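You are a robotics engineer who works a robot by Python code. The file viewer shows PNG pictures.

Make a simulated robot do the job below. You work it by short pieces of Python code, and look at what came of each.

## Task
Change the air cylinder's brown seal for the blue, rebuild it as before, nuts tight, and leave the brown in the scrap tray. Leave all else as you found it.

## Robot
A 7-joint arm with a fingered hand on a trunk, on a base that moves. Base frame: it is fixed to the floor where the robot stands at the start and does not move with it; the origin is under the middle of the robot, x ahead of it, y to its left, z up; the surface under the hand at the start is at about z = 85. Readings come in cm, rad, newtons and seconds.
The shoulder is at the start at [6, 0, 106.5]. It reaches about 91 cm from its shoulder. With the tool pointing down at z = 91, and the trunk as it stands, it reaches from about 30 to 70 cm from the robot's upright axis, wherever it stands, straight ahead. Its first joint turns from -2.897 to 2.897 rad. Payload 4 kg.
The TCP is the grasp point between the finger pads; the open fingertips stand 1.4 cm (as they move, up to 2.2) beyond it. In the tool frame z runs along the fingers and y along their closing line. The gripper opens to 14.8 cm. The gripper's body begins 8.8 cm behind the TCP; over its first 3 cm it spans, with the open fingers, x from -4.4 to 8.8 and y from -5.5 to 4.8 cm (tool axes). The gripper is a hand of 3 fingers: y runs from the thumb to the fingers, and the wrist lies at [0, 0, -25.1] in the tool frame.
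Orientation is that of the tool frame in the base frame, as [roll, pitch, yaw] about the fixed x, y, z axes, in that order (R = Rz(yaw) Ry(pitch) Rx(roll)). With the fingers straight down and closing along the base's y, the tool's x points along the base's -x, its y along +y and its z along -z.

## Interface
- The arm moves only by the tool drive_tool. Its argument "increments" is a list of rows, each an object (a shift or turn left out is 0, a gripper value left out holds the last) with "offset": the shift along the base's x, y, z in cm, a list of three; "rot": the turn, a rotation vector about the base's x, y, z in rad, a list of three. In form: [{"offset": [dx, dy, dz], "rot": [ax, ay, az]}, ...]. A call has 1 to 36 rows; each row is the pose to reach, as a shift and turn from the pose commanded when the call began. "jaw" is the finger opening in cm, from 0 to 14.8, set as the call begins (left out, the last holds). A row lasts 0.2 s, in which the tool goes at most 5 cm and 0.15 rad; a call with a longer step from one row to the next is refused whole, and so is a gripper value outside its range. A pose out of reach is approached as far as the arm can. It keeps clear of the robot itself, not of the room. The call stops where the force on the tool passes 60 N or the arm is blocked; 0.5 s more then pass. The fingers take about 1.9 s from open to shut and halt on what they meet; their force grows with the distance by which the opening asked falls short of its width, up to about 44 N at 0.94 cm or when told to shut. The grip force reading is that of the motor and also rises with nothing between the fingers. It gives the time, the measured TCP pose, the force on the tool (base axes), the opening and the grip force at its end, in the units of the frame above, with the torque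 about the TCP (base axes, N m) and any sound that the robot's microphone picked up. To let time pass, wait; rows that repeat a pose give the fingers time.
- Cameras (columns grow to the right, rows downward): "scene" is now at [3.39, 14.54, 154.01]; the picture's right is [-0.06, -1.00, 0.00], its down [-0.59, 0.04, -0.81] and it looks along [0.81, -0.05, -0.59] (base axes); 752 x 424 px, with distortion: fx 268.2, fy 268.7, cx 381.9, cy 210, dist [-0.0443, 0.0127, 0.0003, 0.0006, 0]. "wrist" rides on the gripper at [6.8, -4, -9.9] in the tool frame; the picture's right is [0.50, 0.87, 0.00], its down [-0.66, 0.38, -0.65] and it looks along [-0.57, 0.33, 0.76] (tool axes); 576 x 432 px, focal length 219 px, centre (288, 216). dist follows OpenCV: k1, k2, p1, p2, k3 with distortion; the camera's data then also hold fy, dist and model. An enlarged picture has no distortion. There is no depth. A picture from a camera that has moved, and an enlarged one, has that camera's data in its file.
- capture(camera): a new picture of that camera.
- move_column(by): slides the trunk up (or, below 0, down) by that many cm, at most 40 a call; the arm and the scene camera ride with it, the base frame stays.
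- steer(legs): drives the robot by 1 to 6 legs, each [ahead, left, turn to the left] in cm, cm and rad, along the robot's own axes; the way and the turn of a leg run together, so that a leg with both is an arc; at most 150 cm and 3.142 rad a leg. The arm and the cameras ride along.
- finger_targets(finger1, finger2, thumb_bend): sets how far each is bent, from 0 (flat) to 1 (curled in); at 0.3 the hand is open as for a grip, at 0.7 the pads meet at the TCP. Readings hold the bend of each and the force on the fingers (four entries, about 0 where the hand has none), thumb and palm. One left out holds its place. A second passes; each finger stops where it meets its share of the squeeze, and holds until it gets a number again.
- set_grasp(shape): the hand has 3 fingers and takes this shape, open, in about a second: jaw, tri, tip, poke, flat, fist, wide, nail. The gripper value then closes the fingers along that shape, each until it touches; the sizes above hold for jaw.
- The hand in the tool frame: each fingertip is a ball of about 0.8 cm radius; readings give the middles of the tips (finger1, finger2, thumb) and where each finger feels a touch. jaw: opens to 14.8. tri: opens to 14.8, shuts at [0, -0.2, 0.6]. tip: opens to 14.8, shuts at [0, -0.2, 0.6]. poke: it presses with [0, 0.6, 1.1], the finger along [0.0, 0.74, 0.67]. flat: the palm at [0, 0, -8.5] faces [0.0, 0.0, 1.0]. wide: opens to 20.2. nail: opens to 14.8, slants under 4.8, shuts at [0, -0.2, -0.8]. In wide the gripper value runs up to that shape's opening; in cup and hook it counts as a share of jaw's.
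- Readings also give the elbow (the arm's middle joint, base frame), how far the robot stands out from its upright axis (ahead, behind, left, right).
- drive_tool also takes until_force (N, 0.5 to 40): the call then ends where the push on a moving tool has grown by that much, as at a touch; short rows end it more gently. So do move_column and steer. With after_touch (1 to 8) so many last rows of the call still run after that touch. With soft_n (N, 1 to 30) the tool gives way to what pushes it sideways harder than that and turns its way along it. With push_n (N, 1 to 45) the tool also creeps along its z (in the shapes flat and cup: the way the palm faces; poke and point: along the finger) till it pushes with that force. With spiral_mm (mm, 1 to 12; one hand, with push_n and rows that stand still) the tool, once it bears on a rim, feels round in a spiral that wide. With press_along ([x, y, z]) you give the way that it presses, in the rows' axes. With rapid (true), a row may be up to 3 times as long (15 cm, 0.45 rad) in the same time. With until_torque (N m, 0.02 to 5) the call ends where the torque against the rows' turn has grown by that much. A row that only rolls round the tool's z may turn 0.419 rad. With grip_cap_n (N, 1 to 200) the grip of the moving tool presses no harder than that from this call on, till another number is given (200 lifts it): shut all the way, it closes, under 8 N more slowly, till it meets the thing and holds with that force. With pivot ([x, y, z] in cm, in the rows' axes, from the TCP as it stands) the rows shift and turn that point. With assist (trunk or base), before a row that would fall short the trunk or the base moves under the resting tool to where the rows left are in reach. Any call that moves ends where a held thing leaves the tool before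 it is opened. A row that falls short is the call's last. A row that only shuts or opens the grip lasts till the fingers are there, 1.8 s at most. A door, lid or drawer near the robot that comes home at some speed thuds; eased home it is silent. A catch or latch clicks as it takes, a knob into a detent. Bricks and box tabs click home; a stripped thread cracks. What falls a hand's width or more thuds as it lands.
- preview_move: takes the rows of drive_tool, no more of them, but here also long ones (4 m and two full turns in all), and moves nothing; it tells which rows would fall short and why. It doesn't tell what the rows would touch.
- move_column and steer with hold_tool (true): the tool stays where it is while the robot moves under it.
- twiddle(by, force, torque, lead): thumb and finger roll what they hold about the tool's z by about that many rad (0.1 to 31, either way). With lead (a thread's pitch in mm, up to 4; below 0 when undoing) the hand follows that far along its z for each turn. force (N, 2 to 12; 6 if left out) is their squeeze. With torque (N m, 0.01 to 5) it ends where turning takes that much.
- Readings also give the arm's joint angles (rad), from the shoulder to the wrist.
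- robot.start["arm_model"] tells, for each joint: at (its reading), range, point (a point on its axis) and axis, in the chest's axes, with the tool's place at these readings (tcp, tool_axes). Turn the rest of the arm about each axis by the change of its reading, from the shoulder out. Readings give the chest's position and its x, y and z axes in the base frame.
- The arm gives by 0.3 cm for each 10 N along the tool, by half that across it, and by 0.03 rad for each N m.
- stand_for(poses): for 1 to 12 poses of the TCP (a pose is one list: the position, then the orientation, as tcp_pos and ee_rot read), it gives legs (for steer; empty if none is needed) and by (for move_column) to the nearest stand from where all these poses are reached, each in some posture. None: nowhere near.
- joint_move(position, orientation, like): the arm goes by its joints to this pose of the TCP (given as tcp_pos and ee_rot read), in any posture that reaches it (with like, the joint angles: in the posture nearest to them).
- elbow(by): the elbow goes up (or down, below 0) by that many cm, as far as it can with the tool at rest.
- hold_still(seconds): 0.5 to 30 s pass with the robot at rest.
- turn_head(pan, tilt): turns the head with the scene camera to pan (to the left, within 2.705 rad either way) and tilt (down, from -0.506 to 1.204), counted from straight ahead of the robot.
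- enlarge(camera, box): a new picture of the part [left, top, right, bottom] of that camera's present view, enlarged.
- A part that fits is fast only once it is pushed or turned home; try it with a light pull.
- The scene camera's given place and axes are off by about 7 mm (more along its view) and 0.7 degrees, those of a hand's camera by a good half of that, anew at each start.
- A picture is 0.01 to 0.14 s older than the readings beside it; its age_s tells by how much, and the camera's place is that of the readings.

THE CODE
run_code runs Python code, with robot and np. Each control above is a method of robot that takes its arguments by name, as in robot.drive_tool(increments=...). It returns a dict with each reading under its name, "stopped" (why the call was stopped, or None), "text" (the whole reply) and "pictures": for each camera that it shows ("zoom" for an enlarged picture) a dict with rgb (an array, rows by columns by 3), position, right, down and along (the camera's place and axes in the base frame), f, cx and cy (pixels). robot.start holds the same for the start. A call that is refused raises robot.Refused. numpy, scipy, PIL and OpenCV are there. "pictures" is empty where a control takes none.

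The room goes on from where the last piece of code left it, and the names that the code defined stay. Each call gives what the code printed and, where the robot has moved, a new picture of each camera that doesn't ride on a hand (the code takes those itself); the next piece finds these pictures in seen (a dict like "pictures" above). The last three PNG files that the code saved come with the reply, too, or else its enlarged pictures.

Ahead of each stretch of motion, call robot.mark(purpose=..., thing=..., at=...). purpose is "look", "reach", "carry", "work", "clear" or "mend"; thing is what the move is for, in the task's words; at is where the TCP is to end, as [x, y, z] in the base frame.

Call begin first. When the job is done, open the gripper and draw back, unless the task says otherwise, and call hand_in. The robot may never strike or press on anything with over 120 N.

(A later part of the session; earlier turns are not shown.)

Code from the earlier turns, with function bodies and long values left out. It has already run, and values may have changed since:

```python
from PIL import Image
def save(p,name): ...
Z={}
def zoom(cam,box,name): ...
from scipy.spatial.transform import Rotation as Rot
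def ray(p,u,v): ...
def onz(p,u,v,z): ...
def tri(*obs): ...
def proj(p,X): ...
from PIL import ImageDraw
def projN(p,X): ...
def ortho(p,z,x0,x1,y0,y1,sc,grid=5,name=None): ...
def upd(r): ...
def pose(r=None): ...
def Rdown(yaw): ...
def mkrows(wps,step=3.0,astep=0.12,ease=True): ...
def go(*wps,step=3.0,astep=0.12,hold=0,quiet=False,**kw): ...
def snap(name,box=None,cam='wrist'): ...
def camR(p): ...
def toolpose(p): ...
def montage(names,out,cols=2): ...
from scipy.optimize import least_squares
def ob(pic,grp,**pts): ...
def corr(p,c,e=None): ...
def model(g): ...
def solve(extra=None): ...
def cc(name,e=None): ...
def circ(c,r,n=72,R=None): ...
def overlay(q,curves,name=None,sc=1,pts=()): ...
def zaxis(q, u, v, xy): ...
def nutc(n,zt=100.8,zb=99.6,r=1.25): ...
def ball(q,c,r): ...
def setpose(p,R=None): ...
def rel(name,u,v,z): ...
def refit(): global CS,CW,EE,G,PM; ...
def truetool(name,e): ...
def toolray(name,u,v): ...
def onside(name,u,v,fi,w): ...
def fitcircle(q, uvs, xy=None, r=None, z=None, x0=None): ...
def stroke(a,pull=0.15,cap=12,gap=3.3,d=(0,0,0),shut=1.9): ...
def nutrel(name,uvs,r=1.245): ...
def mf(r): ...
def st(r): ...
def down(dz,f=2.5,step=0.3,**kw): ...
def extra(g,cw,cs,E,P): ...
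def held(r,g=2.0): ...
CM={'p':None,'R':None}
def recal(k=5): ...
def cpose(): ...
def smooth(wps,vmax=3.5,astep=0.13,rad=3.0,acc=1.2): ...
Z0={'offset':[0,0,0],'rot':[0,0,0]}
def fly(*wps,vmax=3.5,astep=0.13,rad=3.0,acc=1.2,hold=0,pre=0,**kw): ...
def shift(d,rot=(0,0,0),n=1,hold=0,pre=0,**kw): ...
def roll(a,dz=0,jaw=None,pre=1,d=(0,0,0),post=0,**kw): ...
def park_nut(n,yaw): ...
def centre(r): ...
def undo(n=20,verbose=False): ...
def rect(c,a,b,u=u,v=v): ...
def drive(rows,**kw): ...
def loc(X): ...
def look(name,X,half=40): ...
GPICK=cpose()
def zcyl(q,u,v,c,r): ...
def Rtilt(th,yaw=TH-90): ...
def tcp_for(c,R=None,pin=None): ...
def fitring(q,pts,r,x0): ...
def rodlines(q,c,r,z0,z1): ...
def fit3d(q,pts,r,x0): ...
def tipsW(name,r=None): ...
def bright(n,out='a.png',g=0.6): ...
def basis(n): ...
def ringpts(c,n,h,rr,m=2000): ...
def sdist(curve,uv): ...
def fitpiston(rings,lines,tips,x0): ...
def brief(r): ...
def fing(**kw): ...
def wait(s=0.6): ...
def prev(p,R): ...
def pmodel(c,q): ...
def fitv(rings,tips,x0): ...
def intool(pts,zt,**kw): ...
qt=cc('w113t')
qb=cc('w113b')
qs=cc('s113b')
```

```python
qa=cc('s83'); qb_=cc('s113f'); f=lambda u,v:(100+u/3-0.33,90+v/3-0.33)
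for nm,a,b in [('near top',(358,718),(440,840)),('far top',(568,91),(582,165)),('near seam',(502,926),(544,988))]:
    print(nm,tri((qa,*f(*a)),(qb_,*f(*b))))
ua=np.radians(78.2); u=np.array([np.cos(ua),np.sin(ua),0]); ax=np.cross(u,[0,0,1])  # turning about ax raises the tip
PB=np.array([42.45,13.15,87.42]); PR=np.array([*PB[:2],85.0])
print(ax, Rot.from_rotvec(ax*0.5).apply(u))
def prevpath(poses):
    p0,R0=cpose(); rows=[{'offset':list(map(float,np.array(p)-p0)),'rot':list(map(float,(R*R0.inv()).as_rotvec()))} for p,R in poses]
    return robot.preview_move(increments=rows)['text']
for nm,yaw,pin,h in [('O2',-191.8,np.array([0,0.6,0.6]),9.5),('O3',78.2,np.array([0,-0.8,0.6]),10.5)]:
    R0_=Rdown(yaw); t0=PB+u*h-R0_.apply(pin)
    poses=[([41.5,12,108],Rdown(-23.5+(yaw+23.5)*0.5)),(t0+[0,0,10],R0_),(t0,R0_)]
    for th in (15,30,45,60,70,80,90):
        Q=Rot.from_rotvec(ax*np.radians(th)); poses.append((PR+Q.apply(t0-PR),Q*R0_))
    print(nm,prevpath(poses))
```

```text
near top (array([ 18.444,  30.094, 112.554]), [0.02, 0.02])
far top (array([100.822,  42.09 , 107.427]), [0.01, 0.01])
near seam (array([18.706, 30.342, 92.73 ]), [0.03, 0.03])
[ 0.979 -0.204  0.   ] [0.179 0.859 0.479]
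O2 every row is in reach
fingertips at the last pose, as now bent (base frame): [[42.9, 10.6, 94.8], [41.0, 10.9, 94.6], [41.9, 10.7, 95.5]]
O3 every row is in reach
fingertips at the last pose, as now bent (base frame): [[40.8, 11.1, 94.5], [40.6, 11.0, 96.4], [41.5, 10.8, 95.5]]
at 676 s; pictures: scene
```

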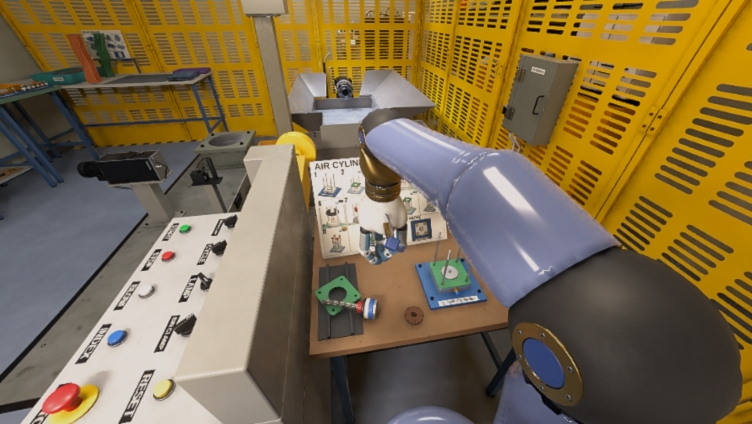

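```python
RG=Rdown(-101.8); HG=8.6; PING=np.array([0,-0.7,0.6])
t0=PB+u*HG-RG.apply(PING); print(t0)
poses=[(t0+[0,0,4],RG),(t0,RG)]
for th in (15,30,45,60,70,80,90):
    Q=Rot.from_rotvec(ax*np.radians(th)); poses.append((PR+Q.apply(t0-PR),Q*RG))
txt=prevpath(poses); print(txt)
if txt.startswith('every'):
    robot.mark(purpose='mend',thing='piston',at=list(map(float,t0)))
    r=fly((t0+[-0.5,-1.5,11],RG),(t0+[0,0,3.2],RG),jaw=4.2,vmax=3,rad=4,hold=1); st(r)
    p=snap('w114'); z=look('w114z',PB+u*8,half=100); s=snap('s114',[305,265,405,340],cam='scene')
```

```text
[44.894 21.425 88.02 ]
every row is in reach
fingertips at the last pose, as now bent (base frame): [[42.9, 10.6, 94.6], [43.1, 10.5, 92.7], [42.2, 10.7, 93.6]]
t 679.5 pos [44.77, 21.33, 91.11] cmd [44.89 21.43 91.22] rot [-3.136, 0.004, 1.361] F [0.2, 0.7, 0.4] None gap 4.08 [0.0, 0.0, 0.0, 0.0, 0.1, 0.1] stop 
mean None tips [[2.48, 1.41, 0.65], [-2.49, 1.38, 0.53], [0.1, -2.92, 0.51]] touch None
at 679 s; pictures: scene, w114.png, w114z.png, s114.png
```

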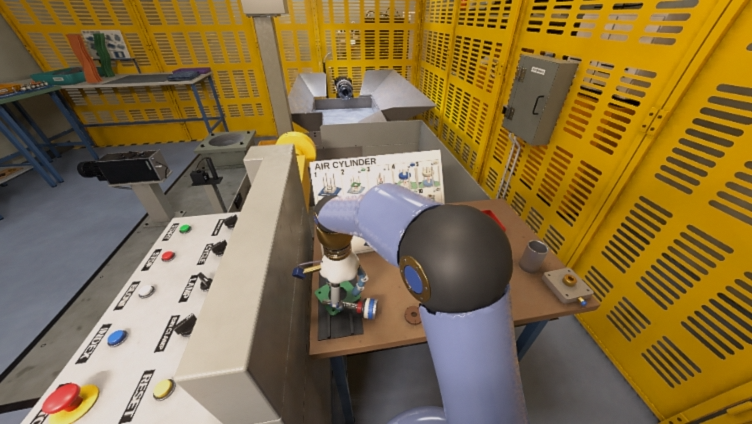

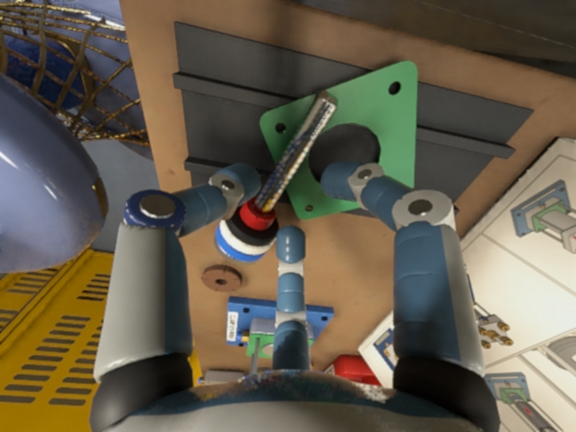

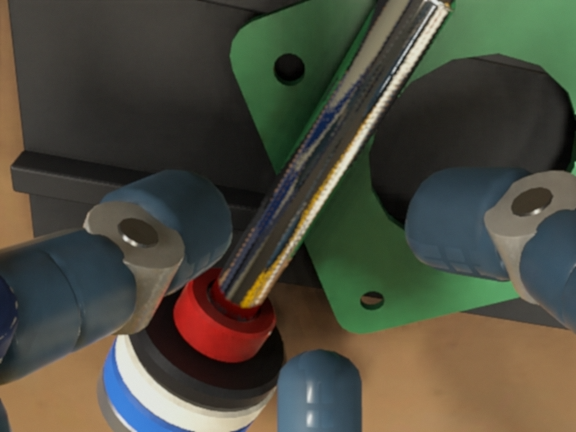

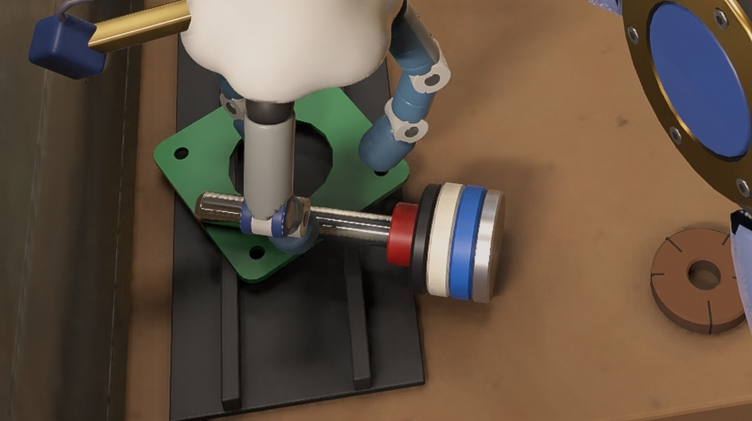

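```python
print(r['elbow'],r['joint angles'],r['chest position'])
z=snap('w114t',[290,80,354,128]); z=snap('w114c',[215,175,299,238])
```

```text
[19.6, 7.07, 130.56] [-0.475, 0.358, 0.033, 1.775, -0.012, 1.018, 0.721] [0.01, 0.03, 100.14]
at 679 s; pictures: w114t.png, w114c.png
```

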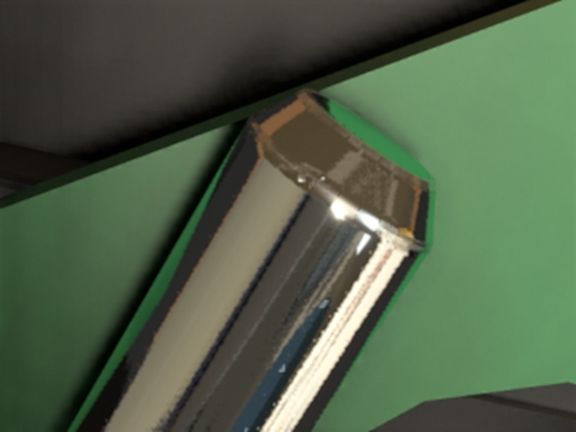

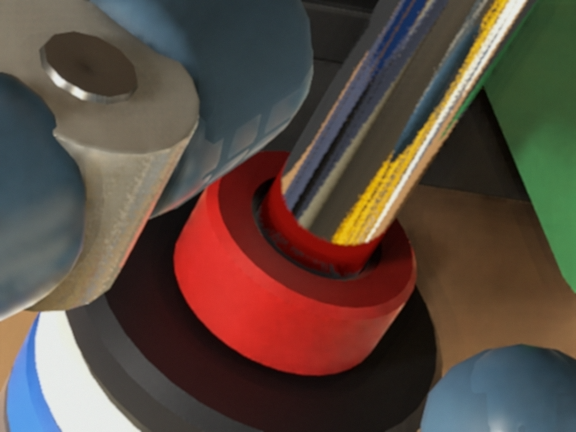

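```python
q4t=cc('w114t'); q4c=cc('w114c'); q4z=cc('w114z')
Tt,e=tri((q4t,340,187),(qt,350,243)); print('tip',Tt,e)
Tc,e=tri((q4c,318,226),(qb,406,283)); print('collar',Tc,e)
print('gasket hole',tri((q4z,290,69),(qt,195,52)))
print('len',np.linalg.norm(Tt-Tc), 'dir',np.degrees(np.arctan2(*(Tt-Tc)[1::-1])))
pt,Rt_=toolpose(Z['w114t']); print(pt,pose()[0])
un=(Tt-Tc)/np.linalg.norm(Tt-Tc); print('in tool',Rt_.inv().apply(Tc-pt),Rt_.inv().apply(Tt-pt))
# width checks
for q_,a,b,T_ in [(q4t,(248,122),(433,250),Tt)]:
    d1=ray(q_,*a)[1]; d2=ray(q_,*b)[1]; print(1.4/np.arccos(d1@d2),np.linalg.norm(T_-q_['position']))
```

```text
tip [45.195 26.788 87.653] [0.03, 0.03]
collar [43.411 18.162 87.694] [0.05, 0.05]
gasket hole (array([43.206, 24.219, 86.702]), [0.07, 0.07])
len 8.808526979383128 dir 78.31258528496066
[44.782 21.257 91.177] [44.77 21.33 91.11]
in tool [-3.296 -0.672  3.504] [ 5.513 -0.726  3.502]
14.15386115923063 13.939643341033676
at 679 s; pictures: none, as the robot has not moved
```

```python
r=shift([0,0,-2.9],n=4,hold=1); st(r)
z=snap('w115a',[216,130,372,247])
print(toolpose(z)[0])
if abs(r['ft_force'][2])<3:
    r=drive([Z0]*4,jaw=0,grip_cap_n=14); brief(r); st(r); print(r['bend'])
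    z=snap('w115z',[216,130,372,247]); s=snap('s115',[305,265,405,340],cam='scene')
```

```text
t 680.5 pos [44.87, 21.27, 88.37] cmd [44.89 21.43 88.32] rot [-3.136, 0.003, 1.361] F [-0.5, -0.9, -0.2] None gap 4.08 [0.0, 0.1, 0.0, 0.1, 0.0, 0.0] stop 
mean None tips [[2.48, 1.41, 0.65], [-2.49, 1.38, 0.53], [0.1, -2.92, 0.51]] touch None
[44.858 21.26  88.326]
t 682.5 pos [44.85, 21.28, 88.39] cmd [44.89 21.43 88.32] rot [-3.136, 0.003, 1.363] F [-0.5, -0.6, 0.8] [ 0.44 -0.1   0.47] gap 1.2 [0.0, 0.0, 0.1, 0.1, 10.9, 0.0] stop 
mean [ 0.44 -0.1   0.47] tips [[0.44, 0.4, 0.54], [-0.51, 0.42, 0.48], [0.03, -1.9, 0.62]] touch [None, None, [0.02, -1.33, 0.81]]
[0.71, 0.71, 0.64]
at 683 s; pictures: scene, w115a.png, w115z.png, s115.png
```

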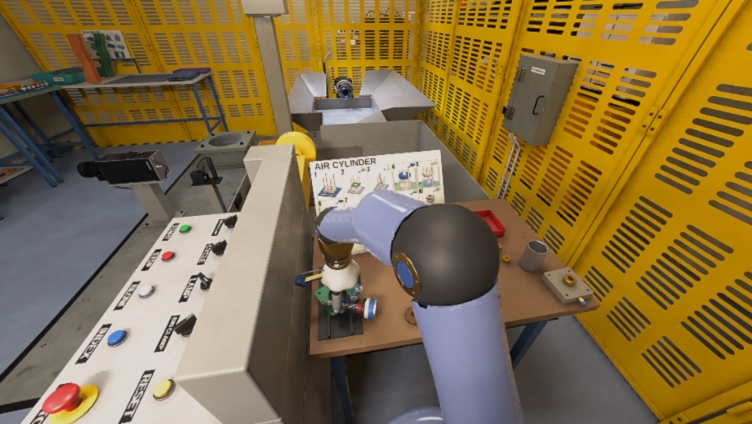

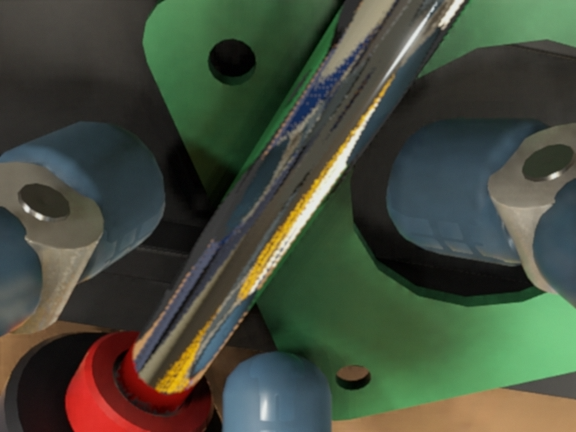

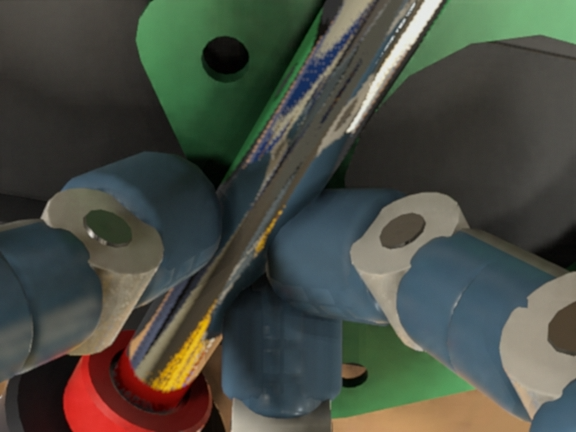

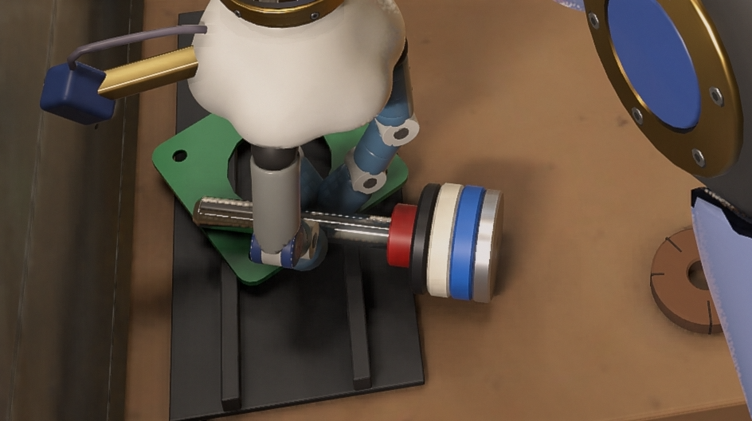

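```python
rows=[Z0]+[{'offset':[0,0,-0.18]},{'offset':[0,0,-0.36]},{'offset':[0,0,-0.36]}]
r=drive(rows,jaw=2.6); brief(r); st(r)
z=snap('w116a',[216,130,372,247]); print(toolpose(z)[0])
r=drive([Z0]*4,jaw=0,grip_cap_n=16); brief(r); st(r); print(r['bend'])
z=snap('w116z',[216,130,372,247]); s=snap('s116',[305,265,405,340],cam='scene')
```

```text
t 684.4 pos [44.9, 21.45, 88.06] cmd [44.89 21.43 87.96] rot [-3.14, 0.005, 1.361] F [0.3, -2.2, 5.9] None gap 2.79 [0.0, 5.8, 0.0, 0.0, 0.3, 0.0] stop 
mean None tips [[1.8, 1.04, 0.58], [-1.84, 1.15, 0.47], [0.04, -2.15, 0.53]] touch [None, [-1.57, 1.07, 1.41], None]
[44.761 21.29  88.12 ]
t 685.8 pos [44.91, 21.44, 87.95] cmd [44.89 21.43 87.96] rot [-3.137, 0.002, 1.364] F [0.3, -0.4, 1.8] [ 0.32 -0.92  4.49] gap 1.98 [12.4, 10.6, 0.0, 0.1, 14.0, 0.1] stop 
mean [ 0.32 -0.92  4.49] tips [[0.7, 0.85, 0.38], [-0.42, 0.48, 0.14], [-0.01, -1.94, 0.46]] touch [[0.57, 0.45, 1.0], [-0.2, 0.21, 0.41], [0.19, -1.65, 0.9]]
[0.7, 0.72, 0.63]
at 686 s; pictures: scene, w116a.png, w116z.png, s116.png
```

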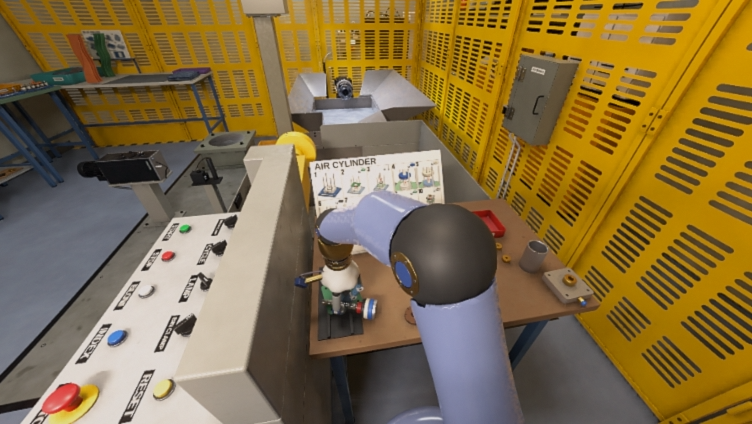

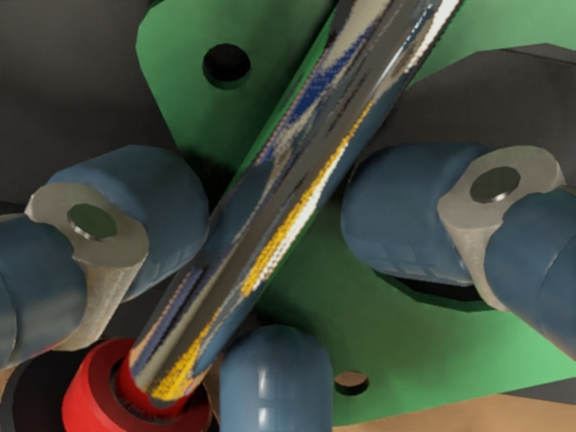

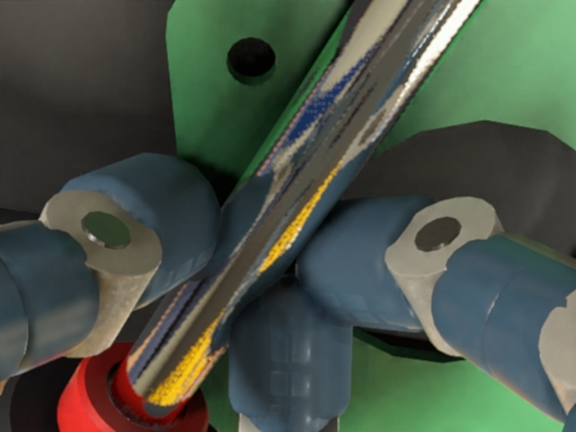

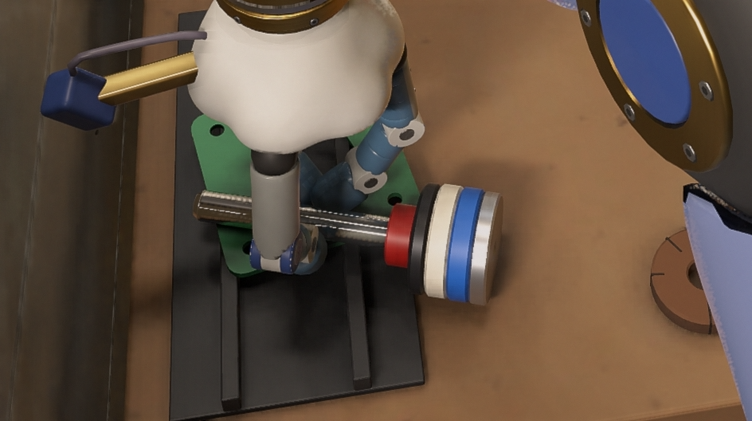

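```python
ua=np.radians(78.6); u=np.array([np.cos(ua),np.sin(ua),0]); ax=np.cross(u,[0,0,1]); PR=np.array([42.35,13.45,85.0])
ARC0=cpose()
def arc(th0,th1,step=3.0,extra=0.0,hold=1,**kw):
    p0,R0=cpose(); rows=[]
    n=int(np.ceil(abs(th1-th0)/step))
    for k in range(1,n+1):
        th=th0+(th1-th0)*k/n; Q=Rot.from_rotvec(ax*np.radians(th)); p=PR+Q.apply(ARC0[0]-PR)+[0,0,extra*k/n]; R=Q*ARC0[1]
        rows.append({'offset':list(map(float,p-p0)),'rot':list(map(float,(R*R0.inv()).as_rotvec()))})
    rows+=[rows[-1]]*hold
    r=drive(rows,**kw); brief(r); st(r); return r
r=arc(0,7,step=1.8,extra=0.15,hold=3)
z=snap('w117z',[216,130,372,247]); s=snap('s117',[305,265,405,340],cam='scene')
```

```text
t 687.3 pos [44.67, 21.07, 89.07] cmd [44.81 21.01 89.1 ] rot [-3.138, -0.12, 1.367] F [-0.2, 0.7, -1.0] [ 0.02  0.34 -1.68] gap 1.87 [0.0, 0.1, 0.0, 0.0, 13.2, 0.0] stop 
mean [ 0.02  0.34 -1.68] tips [[0.58, 0.58, 0.38], [-0.42, 0.48, 0.14], [0.01, -1.79, 0.46]] touch [None, None, [-0.04, -1.35, 0.49]]
at 687 s; pictures: scene, w117z.png, s117.png
```

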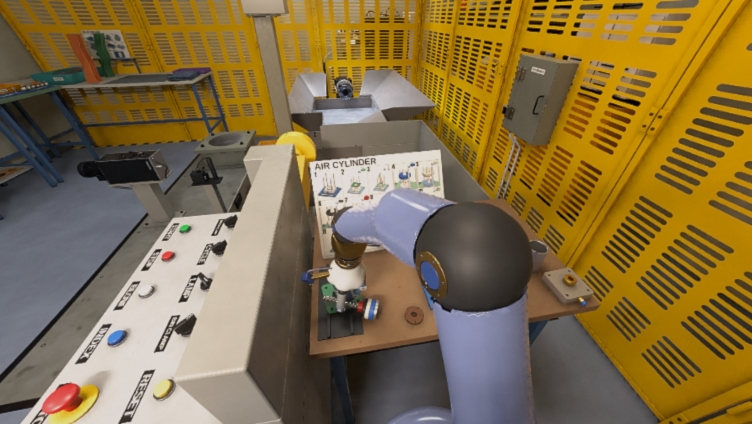

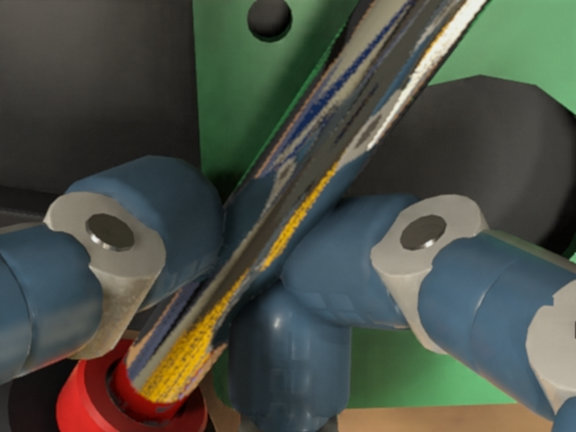

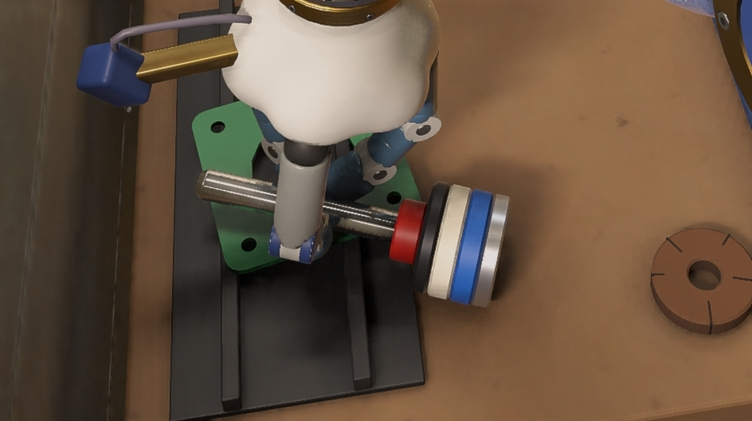

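```python
Qe=Rot.from_rotvec(ax*np.radians(90)); robot.mark(purpose='mend',thing='piston',at=list(map(float,PR+Qe.apply(ARC0[0]-PR))))
ARC0=(ARC0[0],ARC0[1])
r=arc(7,50,step=3.0,extra=0.2,hold=2); print(r['elbow'],r['joint angles'])
z=snap('w118z',[216,130,372,247]); p=snap('w118'); s=snap('s118',[325,245,425,340],cam='scene')
```

```text
t 691.2 pos [43.83, 16.14, 93.31] cmd [43.86 16.29 93.48] rot [-3.128, -0.87, 1.355] F [0.4, 0.7, -0.1] [-0.53 -0.76  0.45] gap 0.52 [0.0, 0.0, 0.1, 0.0, 0.1, 0.0] stop stopped in row 17: the held thing left the tool; the commanded pose is
mean [-0.53 -0.76  0.45] tips [[0.74, 0.35, 0.64], [-0.88, 0.42, 0.59], [0.0, -1.18, 0.58]] touch None
[16.77, -1.62, 132.31] [0.211, 0.218, 0.15, 2.234, 1.127, 0.951, -0.677]
at 691 s; pictures: scene, w118z.png, w118.png, s118.png
```

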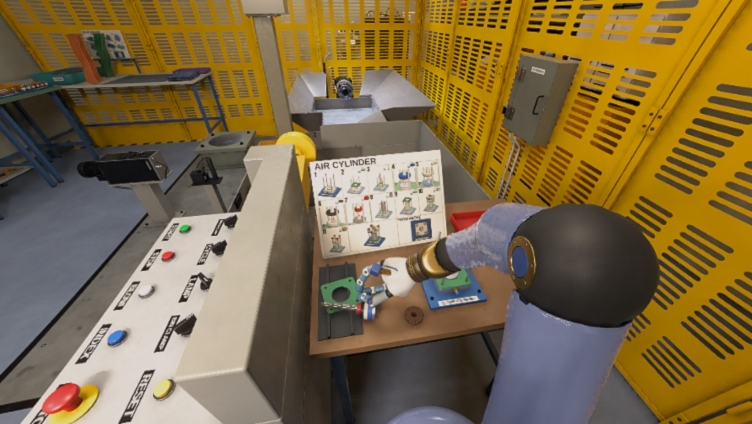

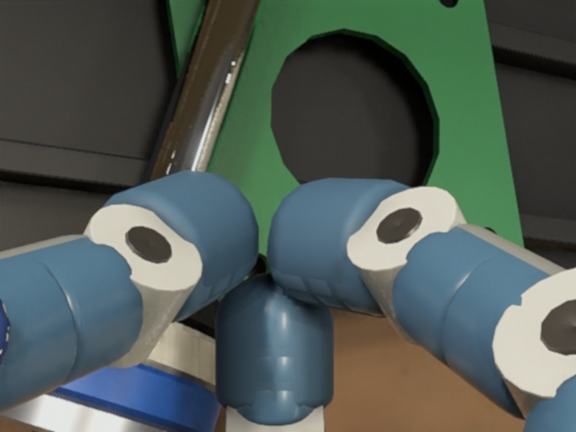

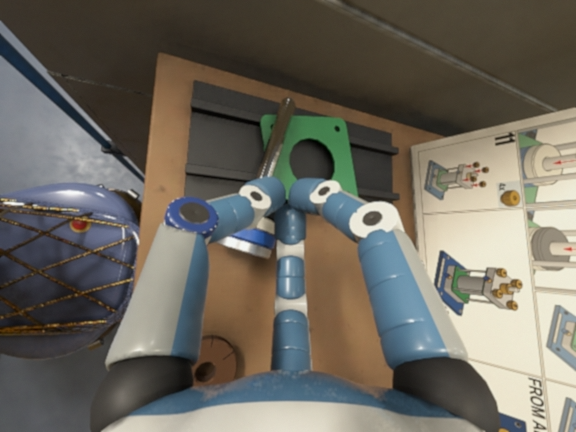

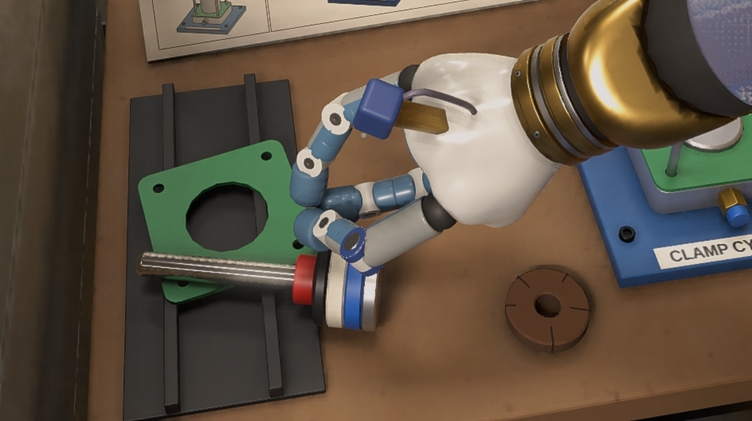

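```python
CM['p'],CM['R']=pose(r)
z=snap('w119a',[245,85,365,215]); s=snap('s119',[312,270,392,330],cam='scene')
ortho(cc('s119'),86.6,35,58,8,32,36,grid=2,name='o.png')
```

```text
at 691 s; pictures: w119a.png, s119.png, o.png
```

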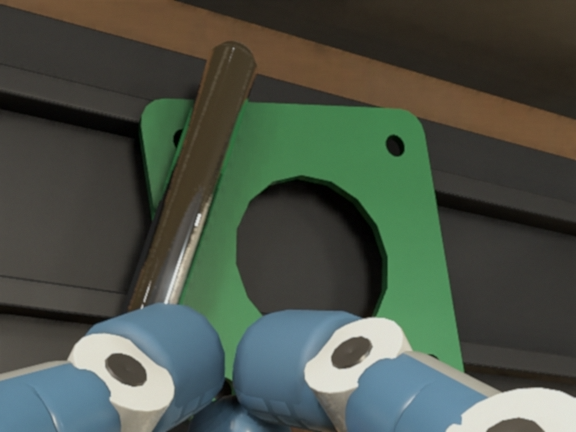

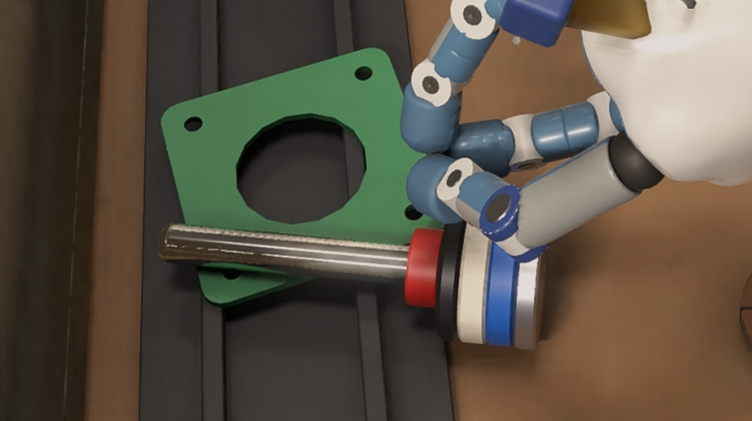

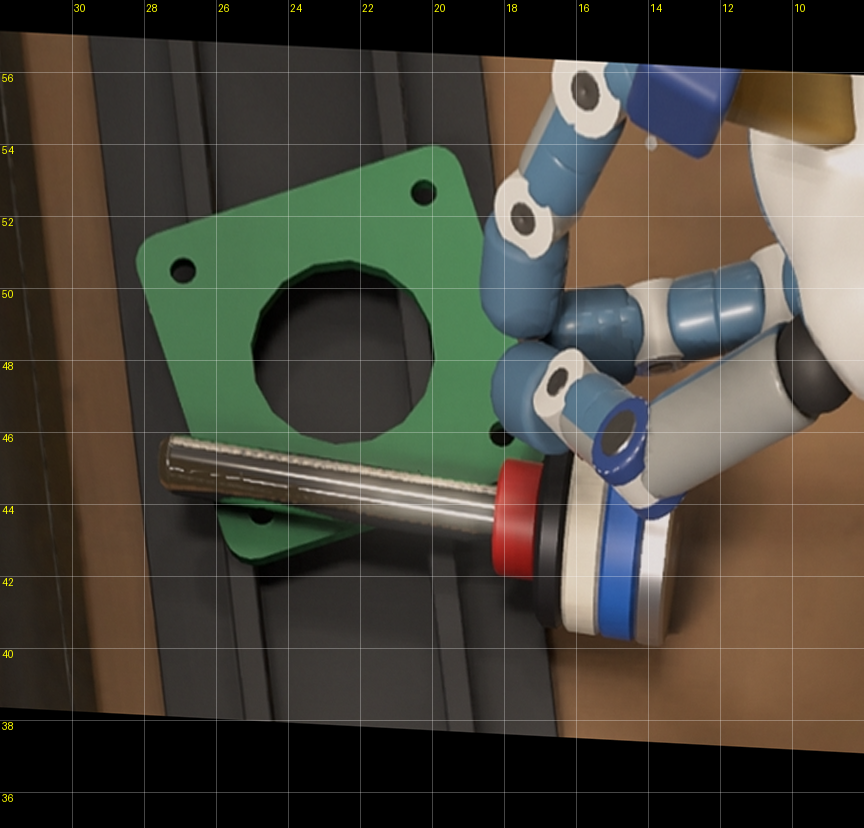

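```python
RC=Rdown(-190); p0,R0=cpose()
wps=[(p0+[0.5,0.5,3.5],R0),(np.array([48.3,22.0,98]),RC),(np.array([48.5,22.8,90.0]),RC)]
txt=prevpath(wps+[([48.5,22.8,87.4],RC),([53.8,24.0,87.4],RC),([43.8,23,86.7],RC)]); print(txt)
if txt.startswith('every'):
    robot.mark(purpose='mend',thing='top gasket',at=[53.8,24.0,87.4])
    r=fly(*wps,jaw=0.7,vmax=3,rad=3,hold=1); st(r); print(r['joint angles'])
    p=snap('w120'); z=look('w120z',[48.2,22.5,86.6],half=100)
```

```text
every row is in reach
fingertips at the last pose, as now bent (base frame): [[44.5, 22.7, 86.2], [43.0, 22.8, 86.2], [44.0, 24.3, 86.2]]
t 695.6 pos [48.58, 22.91, 90.02] cmd [48.5 22.8 90. ] rot [-3.14, 0.001, -0.173] F [-0.2, 0.8, 0.7] None gap 0.67 [0.0, 0.0, 0.0, 0.0, 0.0, 0.0] stop 
mean None tips [[1.05, 0.59, 0.62], [-1.03, 0.54, 0.53], [0.06, -1.12, 0.63]] touch None
[-0.389, 0.478, 0.138, 1.625, -0.072, 1.044, 2.29]
at 696 s; pictures: scene, w120.png, w120z.png
```

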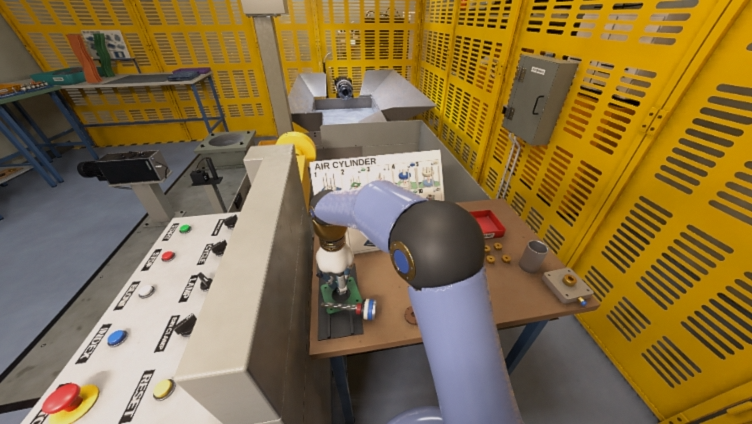

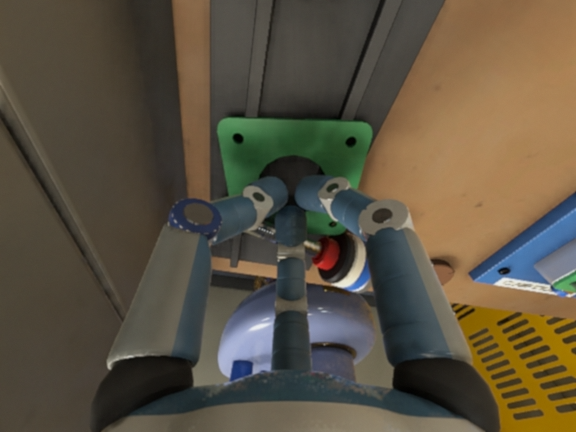

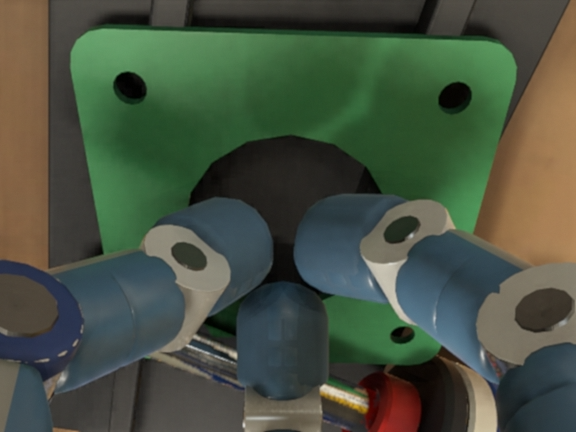

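```python
q=cc('w120z'); A_,B_,C_=[onz(q,*uv,86.62) for uv in [(130,88),(455,97),(402,334)]]; gc=(A_+C_)/2; pt,_=toolpose(Z['w120z']); print(A_,B_,C_,gc,pt)
p0,_=cpose(); d=gc[:2]+[0.25,0.2]-pt[:2]; print(d)
a=np.array([p0[0]+d[0],p0[1]+d[1],87.45]); b=np.array([53.8,23.95,87.45])
r=fly(a,b,rad=0.5,vmax=0.6,acc=0.4,until_force=6); st(r)
p=snap('w121'); s=snap('s121',[305,255,395,330],cam='scene')
```

```text
[50.096 26.879 86.62 ] [52.292 20.191 86.62 ] [45.596 18.029 86.62 ] [47.846 22.454 86.62 ] [48.339 22.796 90.116]
[-0.243 -0.142]
t 699.5 pos [53.83, 23.92, 87.46] cmd [53.8  23.95 87.45] rot [-3.14, 0.001, -0.171] F [0.7, -0.2, -0.1] None gap 0.58 [0.2, 0.0, 0.0, 0.0, 0.1, 0.1] stop 
mean None tips [[1.05, 0.59, 0.62], [-1.03, 0.54, 0.53], [-0.02, -1.19, 0.7]] touch None
at 700 s; pictures: scene, w121.png, s121.png
```

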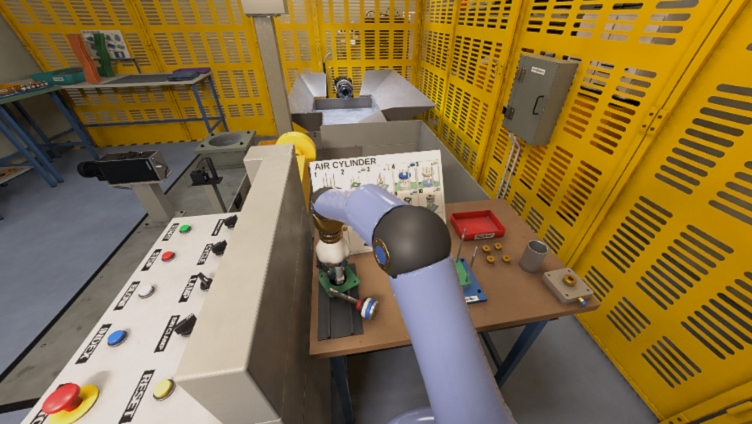

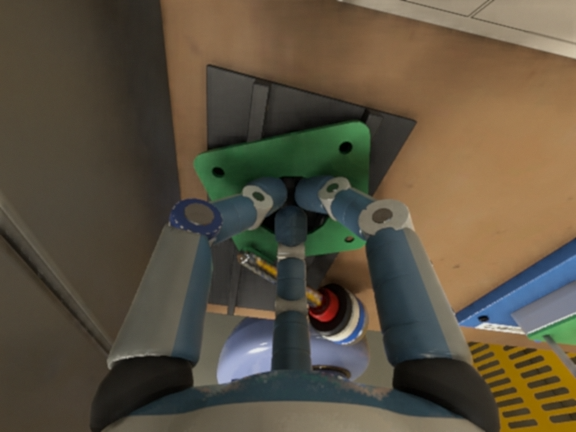

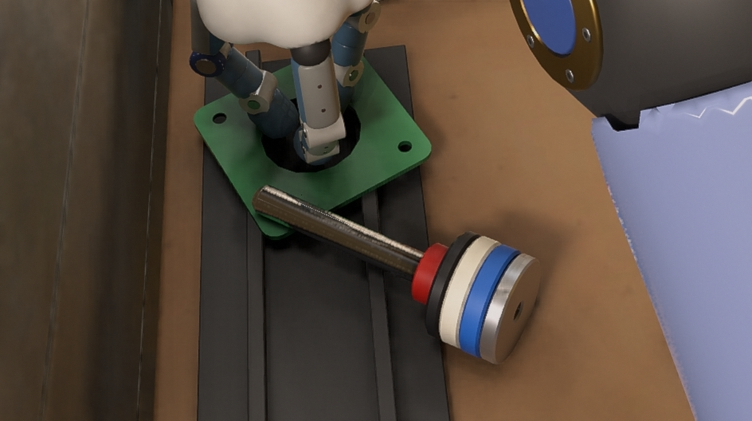

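```python
qs=cc('s121')
T_=onz(qs,262,199,87.35); B_=onz(qs,517,311,87.42); Cc=onz(qs,421,271,87.4); print(T_,B_,Cc,np.linalg.norm(T_-B_),np.degrees(np.arctan2(*(T_-B_)[1::-1])))
print([onz(qs,*uv,86.62) for uv in [(218,118),(404,146)]])
im=ortho(qs,86.5,37,60,9,31,40,grid=2); d=ImageDraw.Draw(im)
P=lambda x,y:((31-y)*40,(60-x)*40)
d.line([P(*T_[:2]),P(*B_[:2])],fill=(255,0,0),width=2)
un=(T_-B_)/np.linalg.norm(T_-B_)
for h in range(0,15): 
    c=B_+un*h; d.ellipse([P(c[0]+.06,c[1]+.06),P(c[0]-.06,c[1]-.06)],fill=(255,255,0)); d.text(P(c[0]-0.2,c[1]),str(h),fill=(255,255,0))
im.save('o.png')
```

```text
[48.868 25.626 87.35 ] [42.101 13.447 87.42 ] [44.419 17.832 87.4  ] 13.932789304535271 60.94298683992307
[array([54.599, 28.554, 86.62 ]), array([52.295, 18.855, 86.62 ])]
at 700 s; pictures: o.png
```

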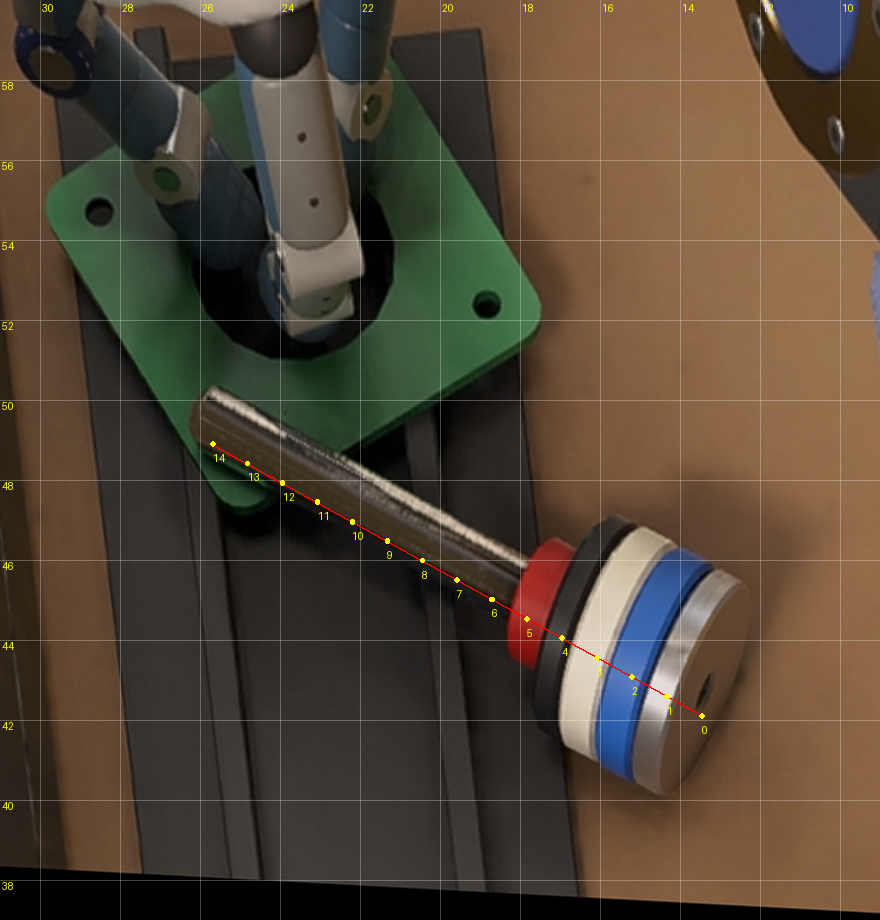

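```python
print([onz(cc('w121'),*uv,92.7) for uv in [(2,312),(68,428)]],[onz(cc('w118'),*uv,92.7) for uv in [(322,1),(570,103)]])
PV=np.array([42.1,13.45])+1.8*un[:2]   # swing centre: middle of the ring stack
def cr(dirdeg,h,lat,z):
    a=np.radians(dirdeg); uu=np.array([np.cos(a),np.sin(a)]); nn=np.array([-uu[1],uu[0]])
    return (np.array([*(PV+uu*(h-1.8)+nn*lat),z]),Rdown(dirdeg-270))
path=[cr(61,10.6,0,91),cr(61,10.6,0,88.3),cr(72,10.6,0.8,88.3),cr(84,10.4,0.8,88.3),cr(84,10.1,0,86.7)]
for p_,R_ in path: print(p_)
print(prevpath([(np.array([53.8,23.9,90.5]),RC)]+path))
```

```text
[array([47.413, 36.12 , 92.7  ]), array([-6.842, 46.862, 92.7  ])] [array([44.185, 31.837, 92.7  ]), array([82.305, 38.8  , 92.7  ])]
[47.241 22.72  91.   ]
[47.241 22.72  88.3  ]
[44.933 23.64  88.3  ]
[43.078 23.66  88.3  ]
[43.842 23.278 86.7  ]
every row is in reach
fingertips at the last pose, as now bent (base frame): [[44.8, 22.7, 86.2], [42.8, 22.9, 86.2], [44.0, 24.6, 86.1]]
at 700 s; pictures: scene
```

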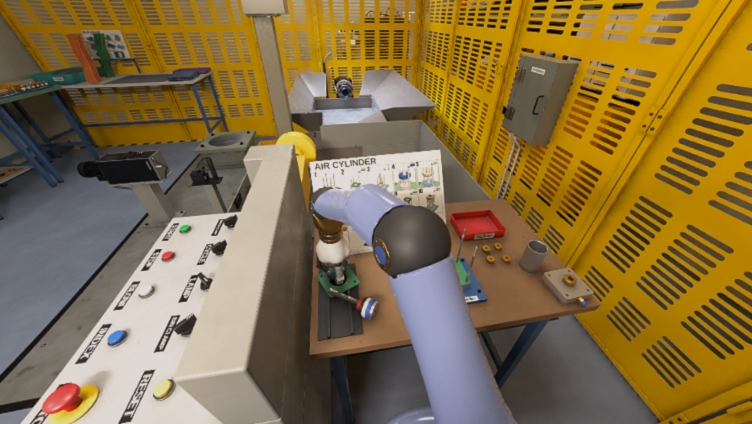

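```python
obs=[(cc('s83'),f_(a,b)) for f_ in [lambda u,v:(100+u/3-0.33,90+v/3-0.33)] for a,b in [(502,926),(533,685),(597,292)]]
obs+=[(cc('s113f'),(100+a/3-0.33,90+b/3-0.33)) for a,b in [(544,988),(568,755),(590,570)]]
obs+=[(cc('w118'),uv) for uv in [(322,1),(570,103)]]
obs2=[(cc('w113'),uv) for uv in [(528,0),(478,115),(430,195)]]+[(cc('w100'),uv) for uv in [(563,3),(470,165)]]
def fitline(obs):
    def f(x):
        c=np.array([44,x[0],x[1]]); n=np.array([np.cos(x[2]),np.sin(x[2]),0]); out=[]
        for q,uv in obs:
            o,d=ray(q,*uv); m=np.cross(d,n); m/=np.linalg.norm(m); out.append((c-o)@m)
        return out
    s=least_squares(f,[33,92,0.11]); return s.x[:2],np.degrees(s.x[2]),np.round(s.fun,2)
print(fitline(obs)); print(fitline(obs+obs2))
```

```text
(array([33.11 , 92.725]), np.float64(6.4301581113339745), array([ 0.06,  0.24, -0.16,  0.1 ,  0.05, -0.2 , -0.78,  0.71]))
(array([33.222, 92.218]), np.float64(6.67616999731785), array([ 0.21,  0.33, -0.27,  0.23,  0.11, -0.21, -0.44,  0.99, -0.2 ,  0.51, -0.13, -0.59, -0.49]))
at 700 s; pictures: none, as the robot has not moved
```

```python
p0,R0=cpose()
robot.mark(purpose='mend',thing='piston',at=[43.1,23.7,88.3])
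r=fly([p0[0]-0.3,p0[1],91.3],cr(61,10.6,0,91.3),vmax=2.5,rad=1.5)
r=fing(finger1=0.6,finger2=0.6,thumb_bend=0.45)
r=fly(cr(61,10.6,0,89.8),vmax=1.2,hold=2); st(r)
z=snap('w122z',[160,90,420,285]); s=snap('s122',[305,255,395,330],cam='scene')
```

```text
t 701.3 pos [47.2, 22.77, 91.51] cmd [47.24 22.72 91.3 ] rot [3.141, -0.004, -0.505] F [-0.3, 0.4, 1.0] None gap 0.59 [0.0, 0.0, 0.0, 0.1, 0.0, 0.0] stop 
[0.6, 0.6, 0.52] [[2.26, 1.34, 0.62], [-2.26, 1.32, 0.57], [-0.07, -4.45, 0.69]] [0.0, 0.1, 0.1, 0.1, 0.0, 0.0] None [0.01 0.11 0.08] [-0.2, -0.2, 0.6] []
t 703.6 pos [47.08, 22.87, 89.81] cmd [47.24 22.72 89.8 ] rot [3.139, -0.002, -0.504] F [1.5, -0.3, 0.7] [ 0.4  -0.35 -0.34] gap 5.6 [0.0, 0.0, 0.0, 0.0, 0.0, 0.1] stop 
mean [ 0.4  -0.35 -0.34] tips [[2.26, 1.34, 0.62], [-2.26, 1.32, 0.57], [-0.07, -5.39, 0.61]] touch None
at 704 s; pictures: scene, w122z.png, s122.png
```

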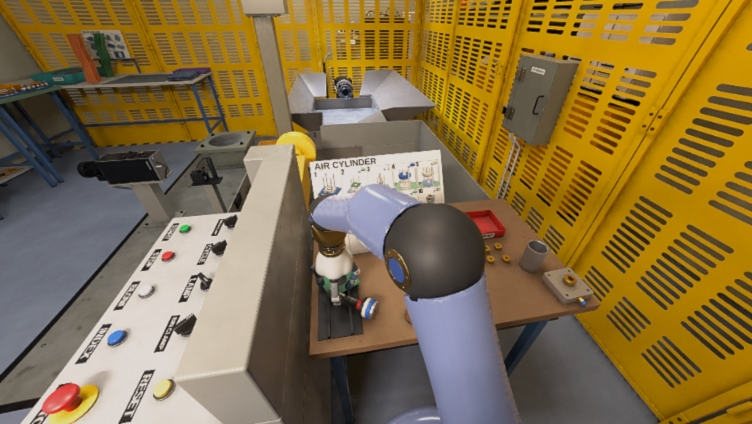

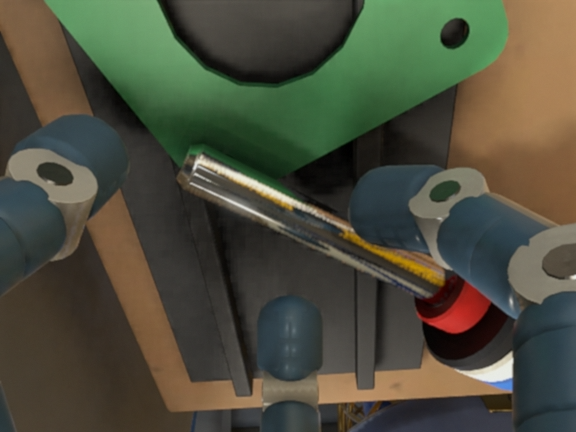

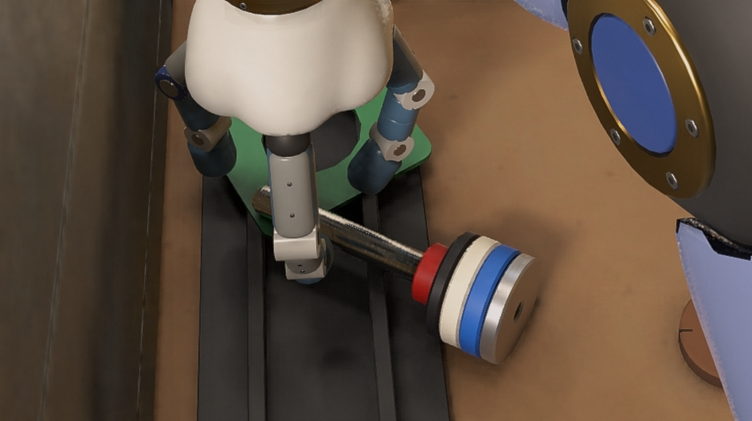

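```python
def rodtool(name,tip,col,z=87.35):
    q=cc(name); pt,Rt_=toolpose(Z[name]); a=onz(q,*tip,z); b=onz(q,*col,z+0.05)
    print('tip',a,'collar',b,'dir',np.degrees(np.arctan2(*(a-b)[1::-1])),'len',np.linalg.norm(a-b)); A_,B_=Rt_.inv().apply(a-pt),Rt_.inv().apply(b-pt); print('tool',A_,B_); return a,b,A_,B_
a,b,A_,B_=rodtool('w122z',(185,166),(440,292))
if abs(A_[0])<0.6 and abs(B_[0])<0.6 and A_[1]>-4.2:
    r=fly(cr(61,10.6,0,88.3),cr(68,10.6,0.6,88.3),cr(76,10.5,0.8,88.3),cr(84,10.4,0.8,88.3),vmax=0.6,acc=0.4,rad=0.6,astep=0.08,until_force=6); st(r)
    z=snap('w123z',[160,90,420,285]); s=snap('s123',[305,255,395,330],cam='scene')
```

```text
tip [48.642 25.851 87.35 ] collar [44.025 17.659 87.4  ] dir 60.598855965825855 len 9.40331786733798
tool [ 0.109 -3.414  2.445] [0.033 5.989 2.398]
t 706.5 pos [43.17, 23.85, 88.44] cmd [43.08 23.66 88.3 ] rot [3.137, -0.005, -0.108] F [0.1, -0.3, 1.7] None gap 5.55 [1.1, 0.0, 0.0, 0.1, 0.1, 0.0] stop 
mean None tips [[2.26, 1.34, 0.62], [-2.26, 1.32, 0.57], [-0.07, -5.39, 0.61]] touch [[1.65, 1.19, 0.94], None, None]
at 707 s; pictures: scene, w123z.png, s123.png
```

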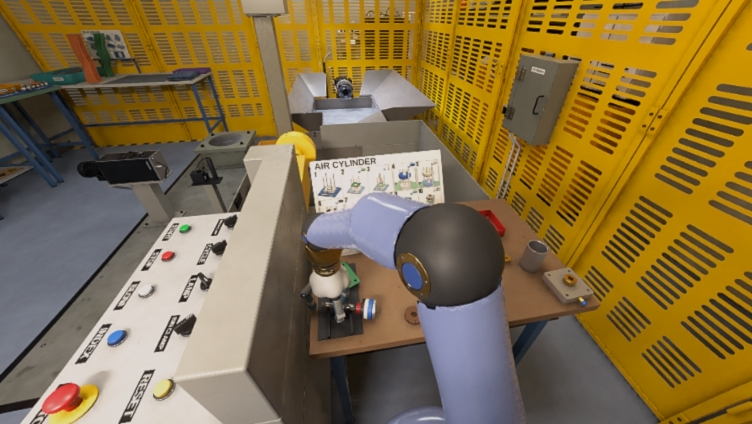

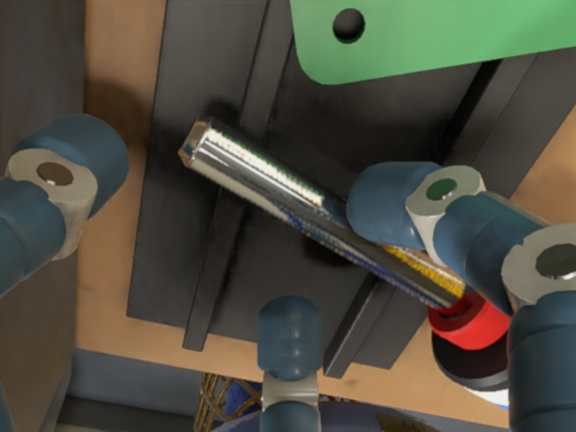

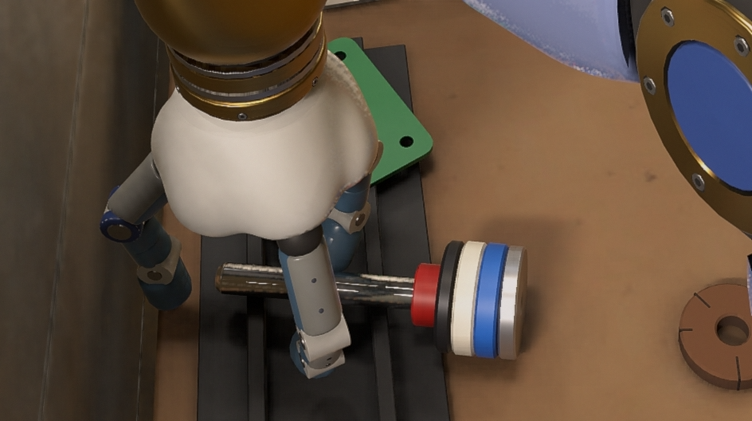

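```python
a,b,A_,B_=rodtool('w123z',(190,142),(463,303),z=87.1)
qs=cc('s123'); print(onz(qs,218,278,87.05),onz(qs,521,303,87.42),onz(qs,415,294,87.25))
q=cc('w123z'); print('rails',[onz(q,*uv,86.4) for uv in [(272,0),(195,345),(500,55),(335,372)]], toolpose(Z['w123z'])[0])
```

```text
tip [44.754 27.154 87.1  ] collar [42.957 17.63  87.15 ] dir 79.31789979374443 len 9.69215009401342
tool [ 1.407 -3.618  1.352] [0.668 6.046 1.308]
[44.754 27.271 87.05 ] [42.471 13.251 87.42 ] [43.301 18.095 87.25 ]
rails [array([48.292, 26.433, 86.4  ]), array([36.76 , 24.765, 86.4  ]), array([49.35 , 21.118, 86.4  ]), array([37.417, 19.294, 86.4  ])] [42.951 23.714 88.448]
at 707 s; pictures: none, as the robot has not moved
```

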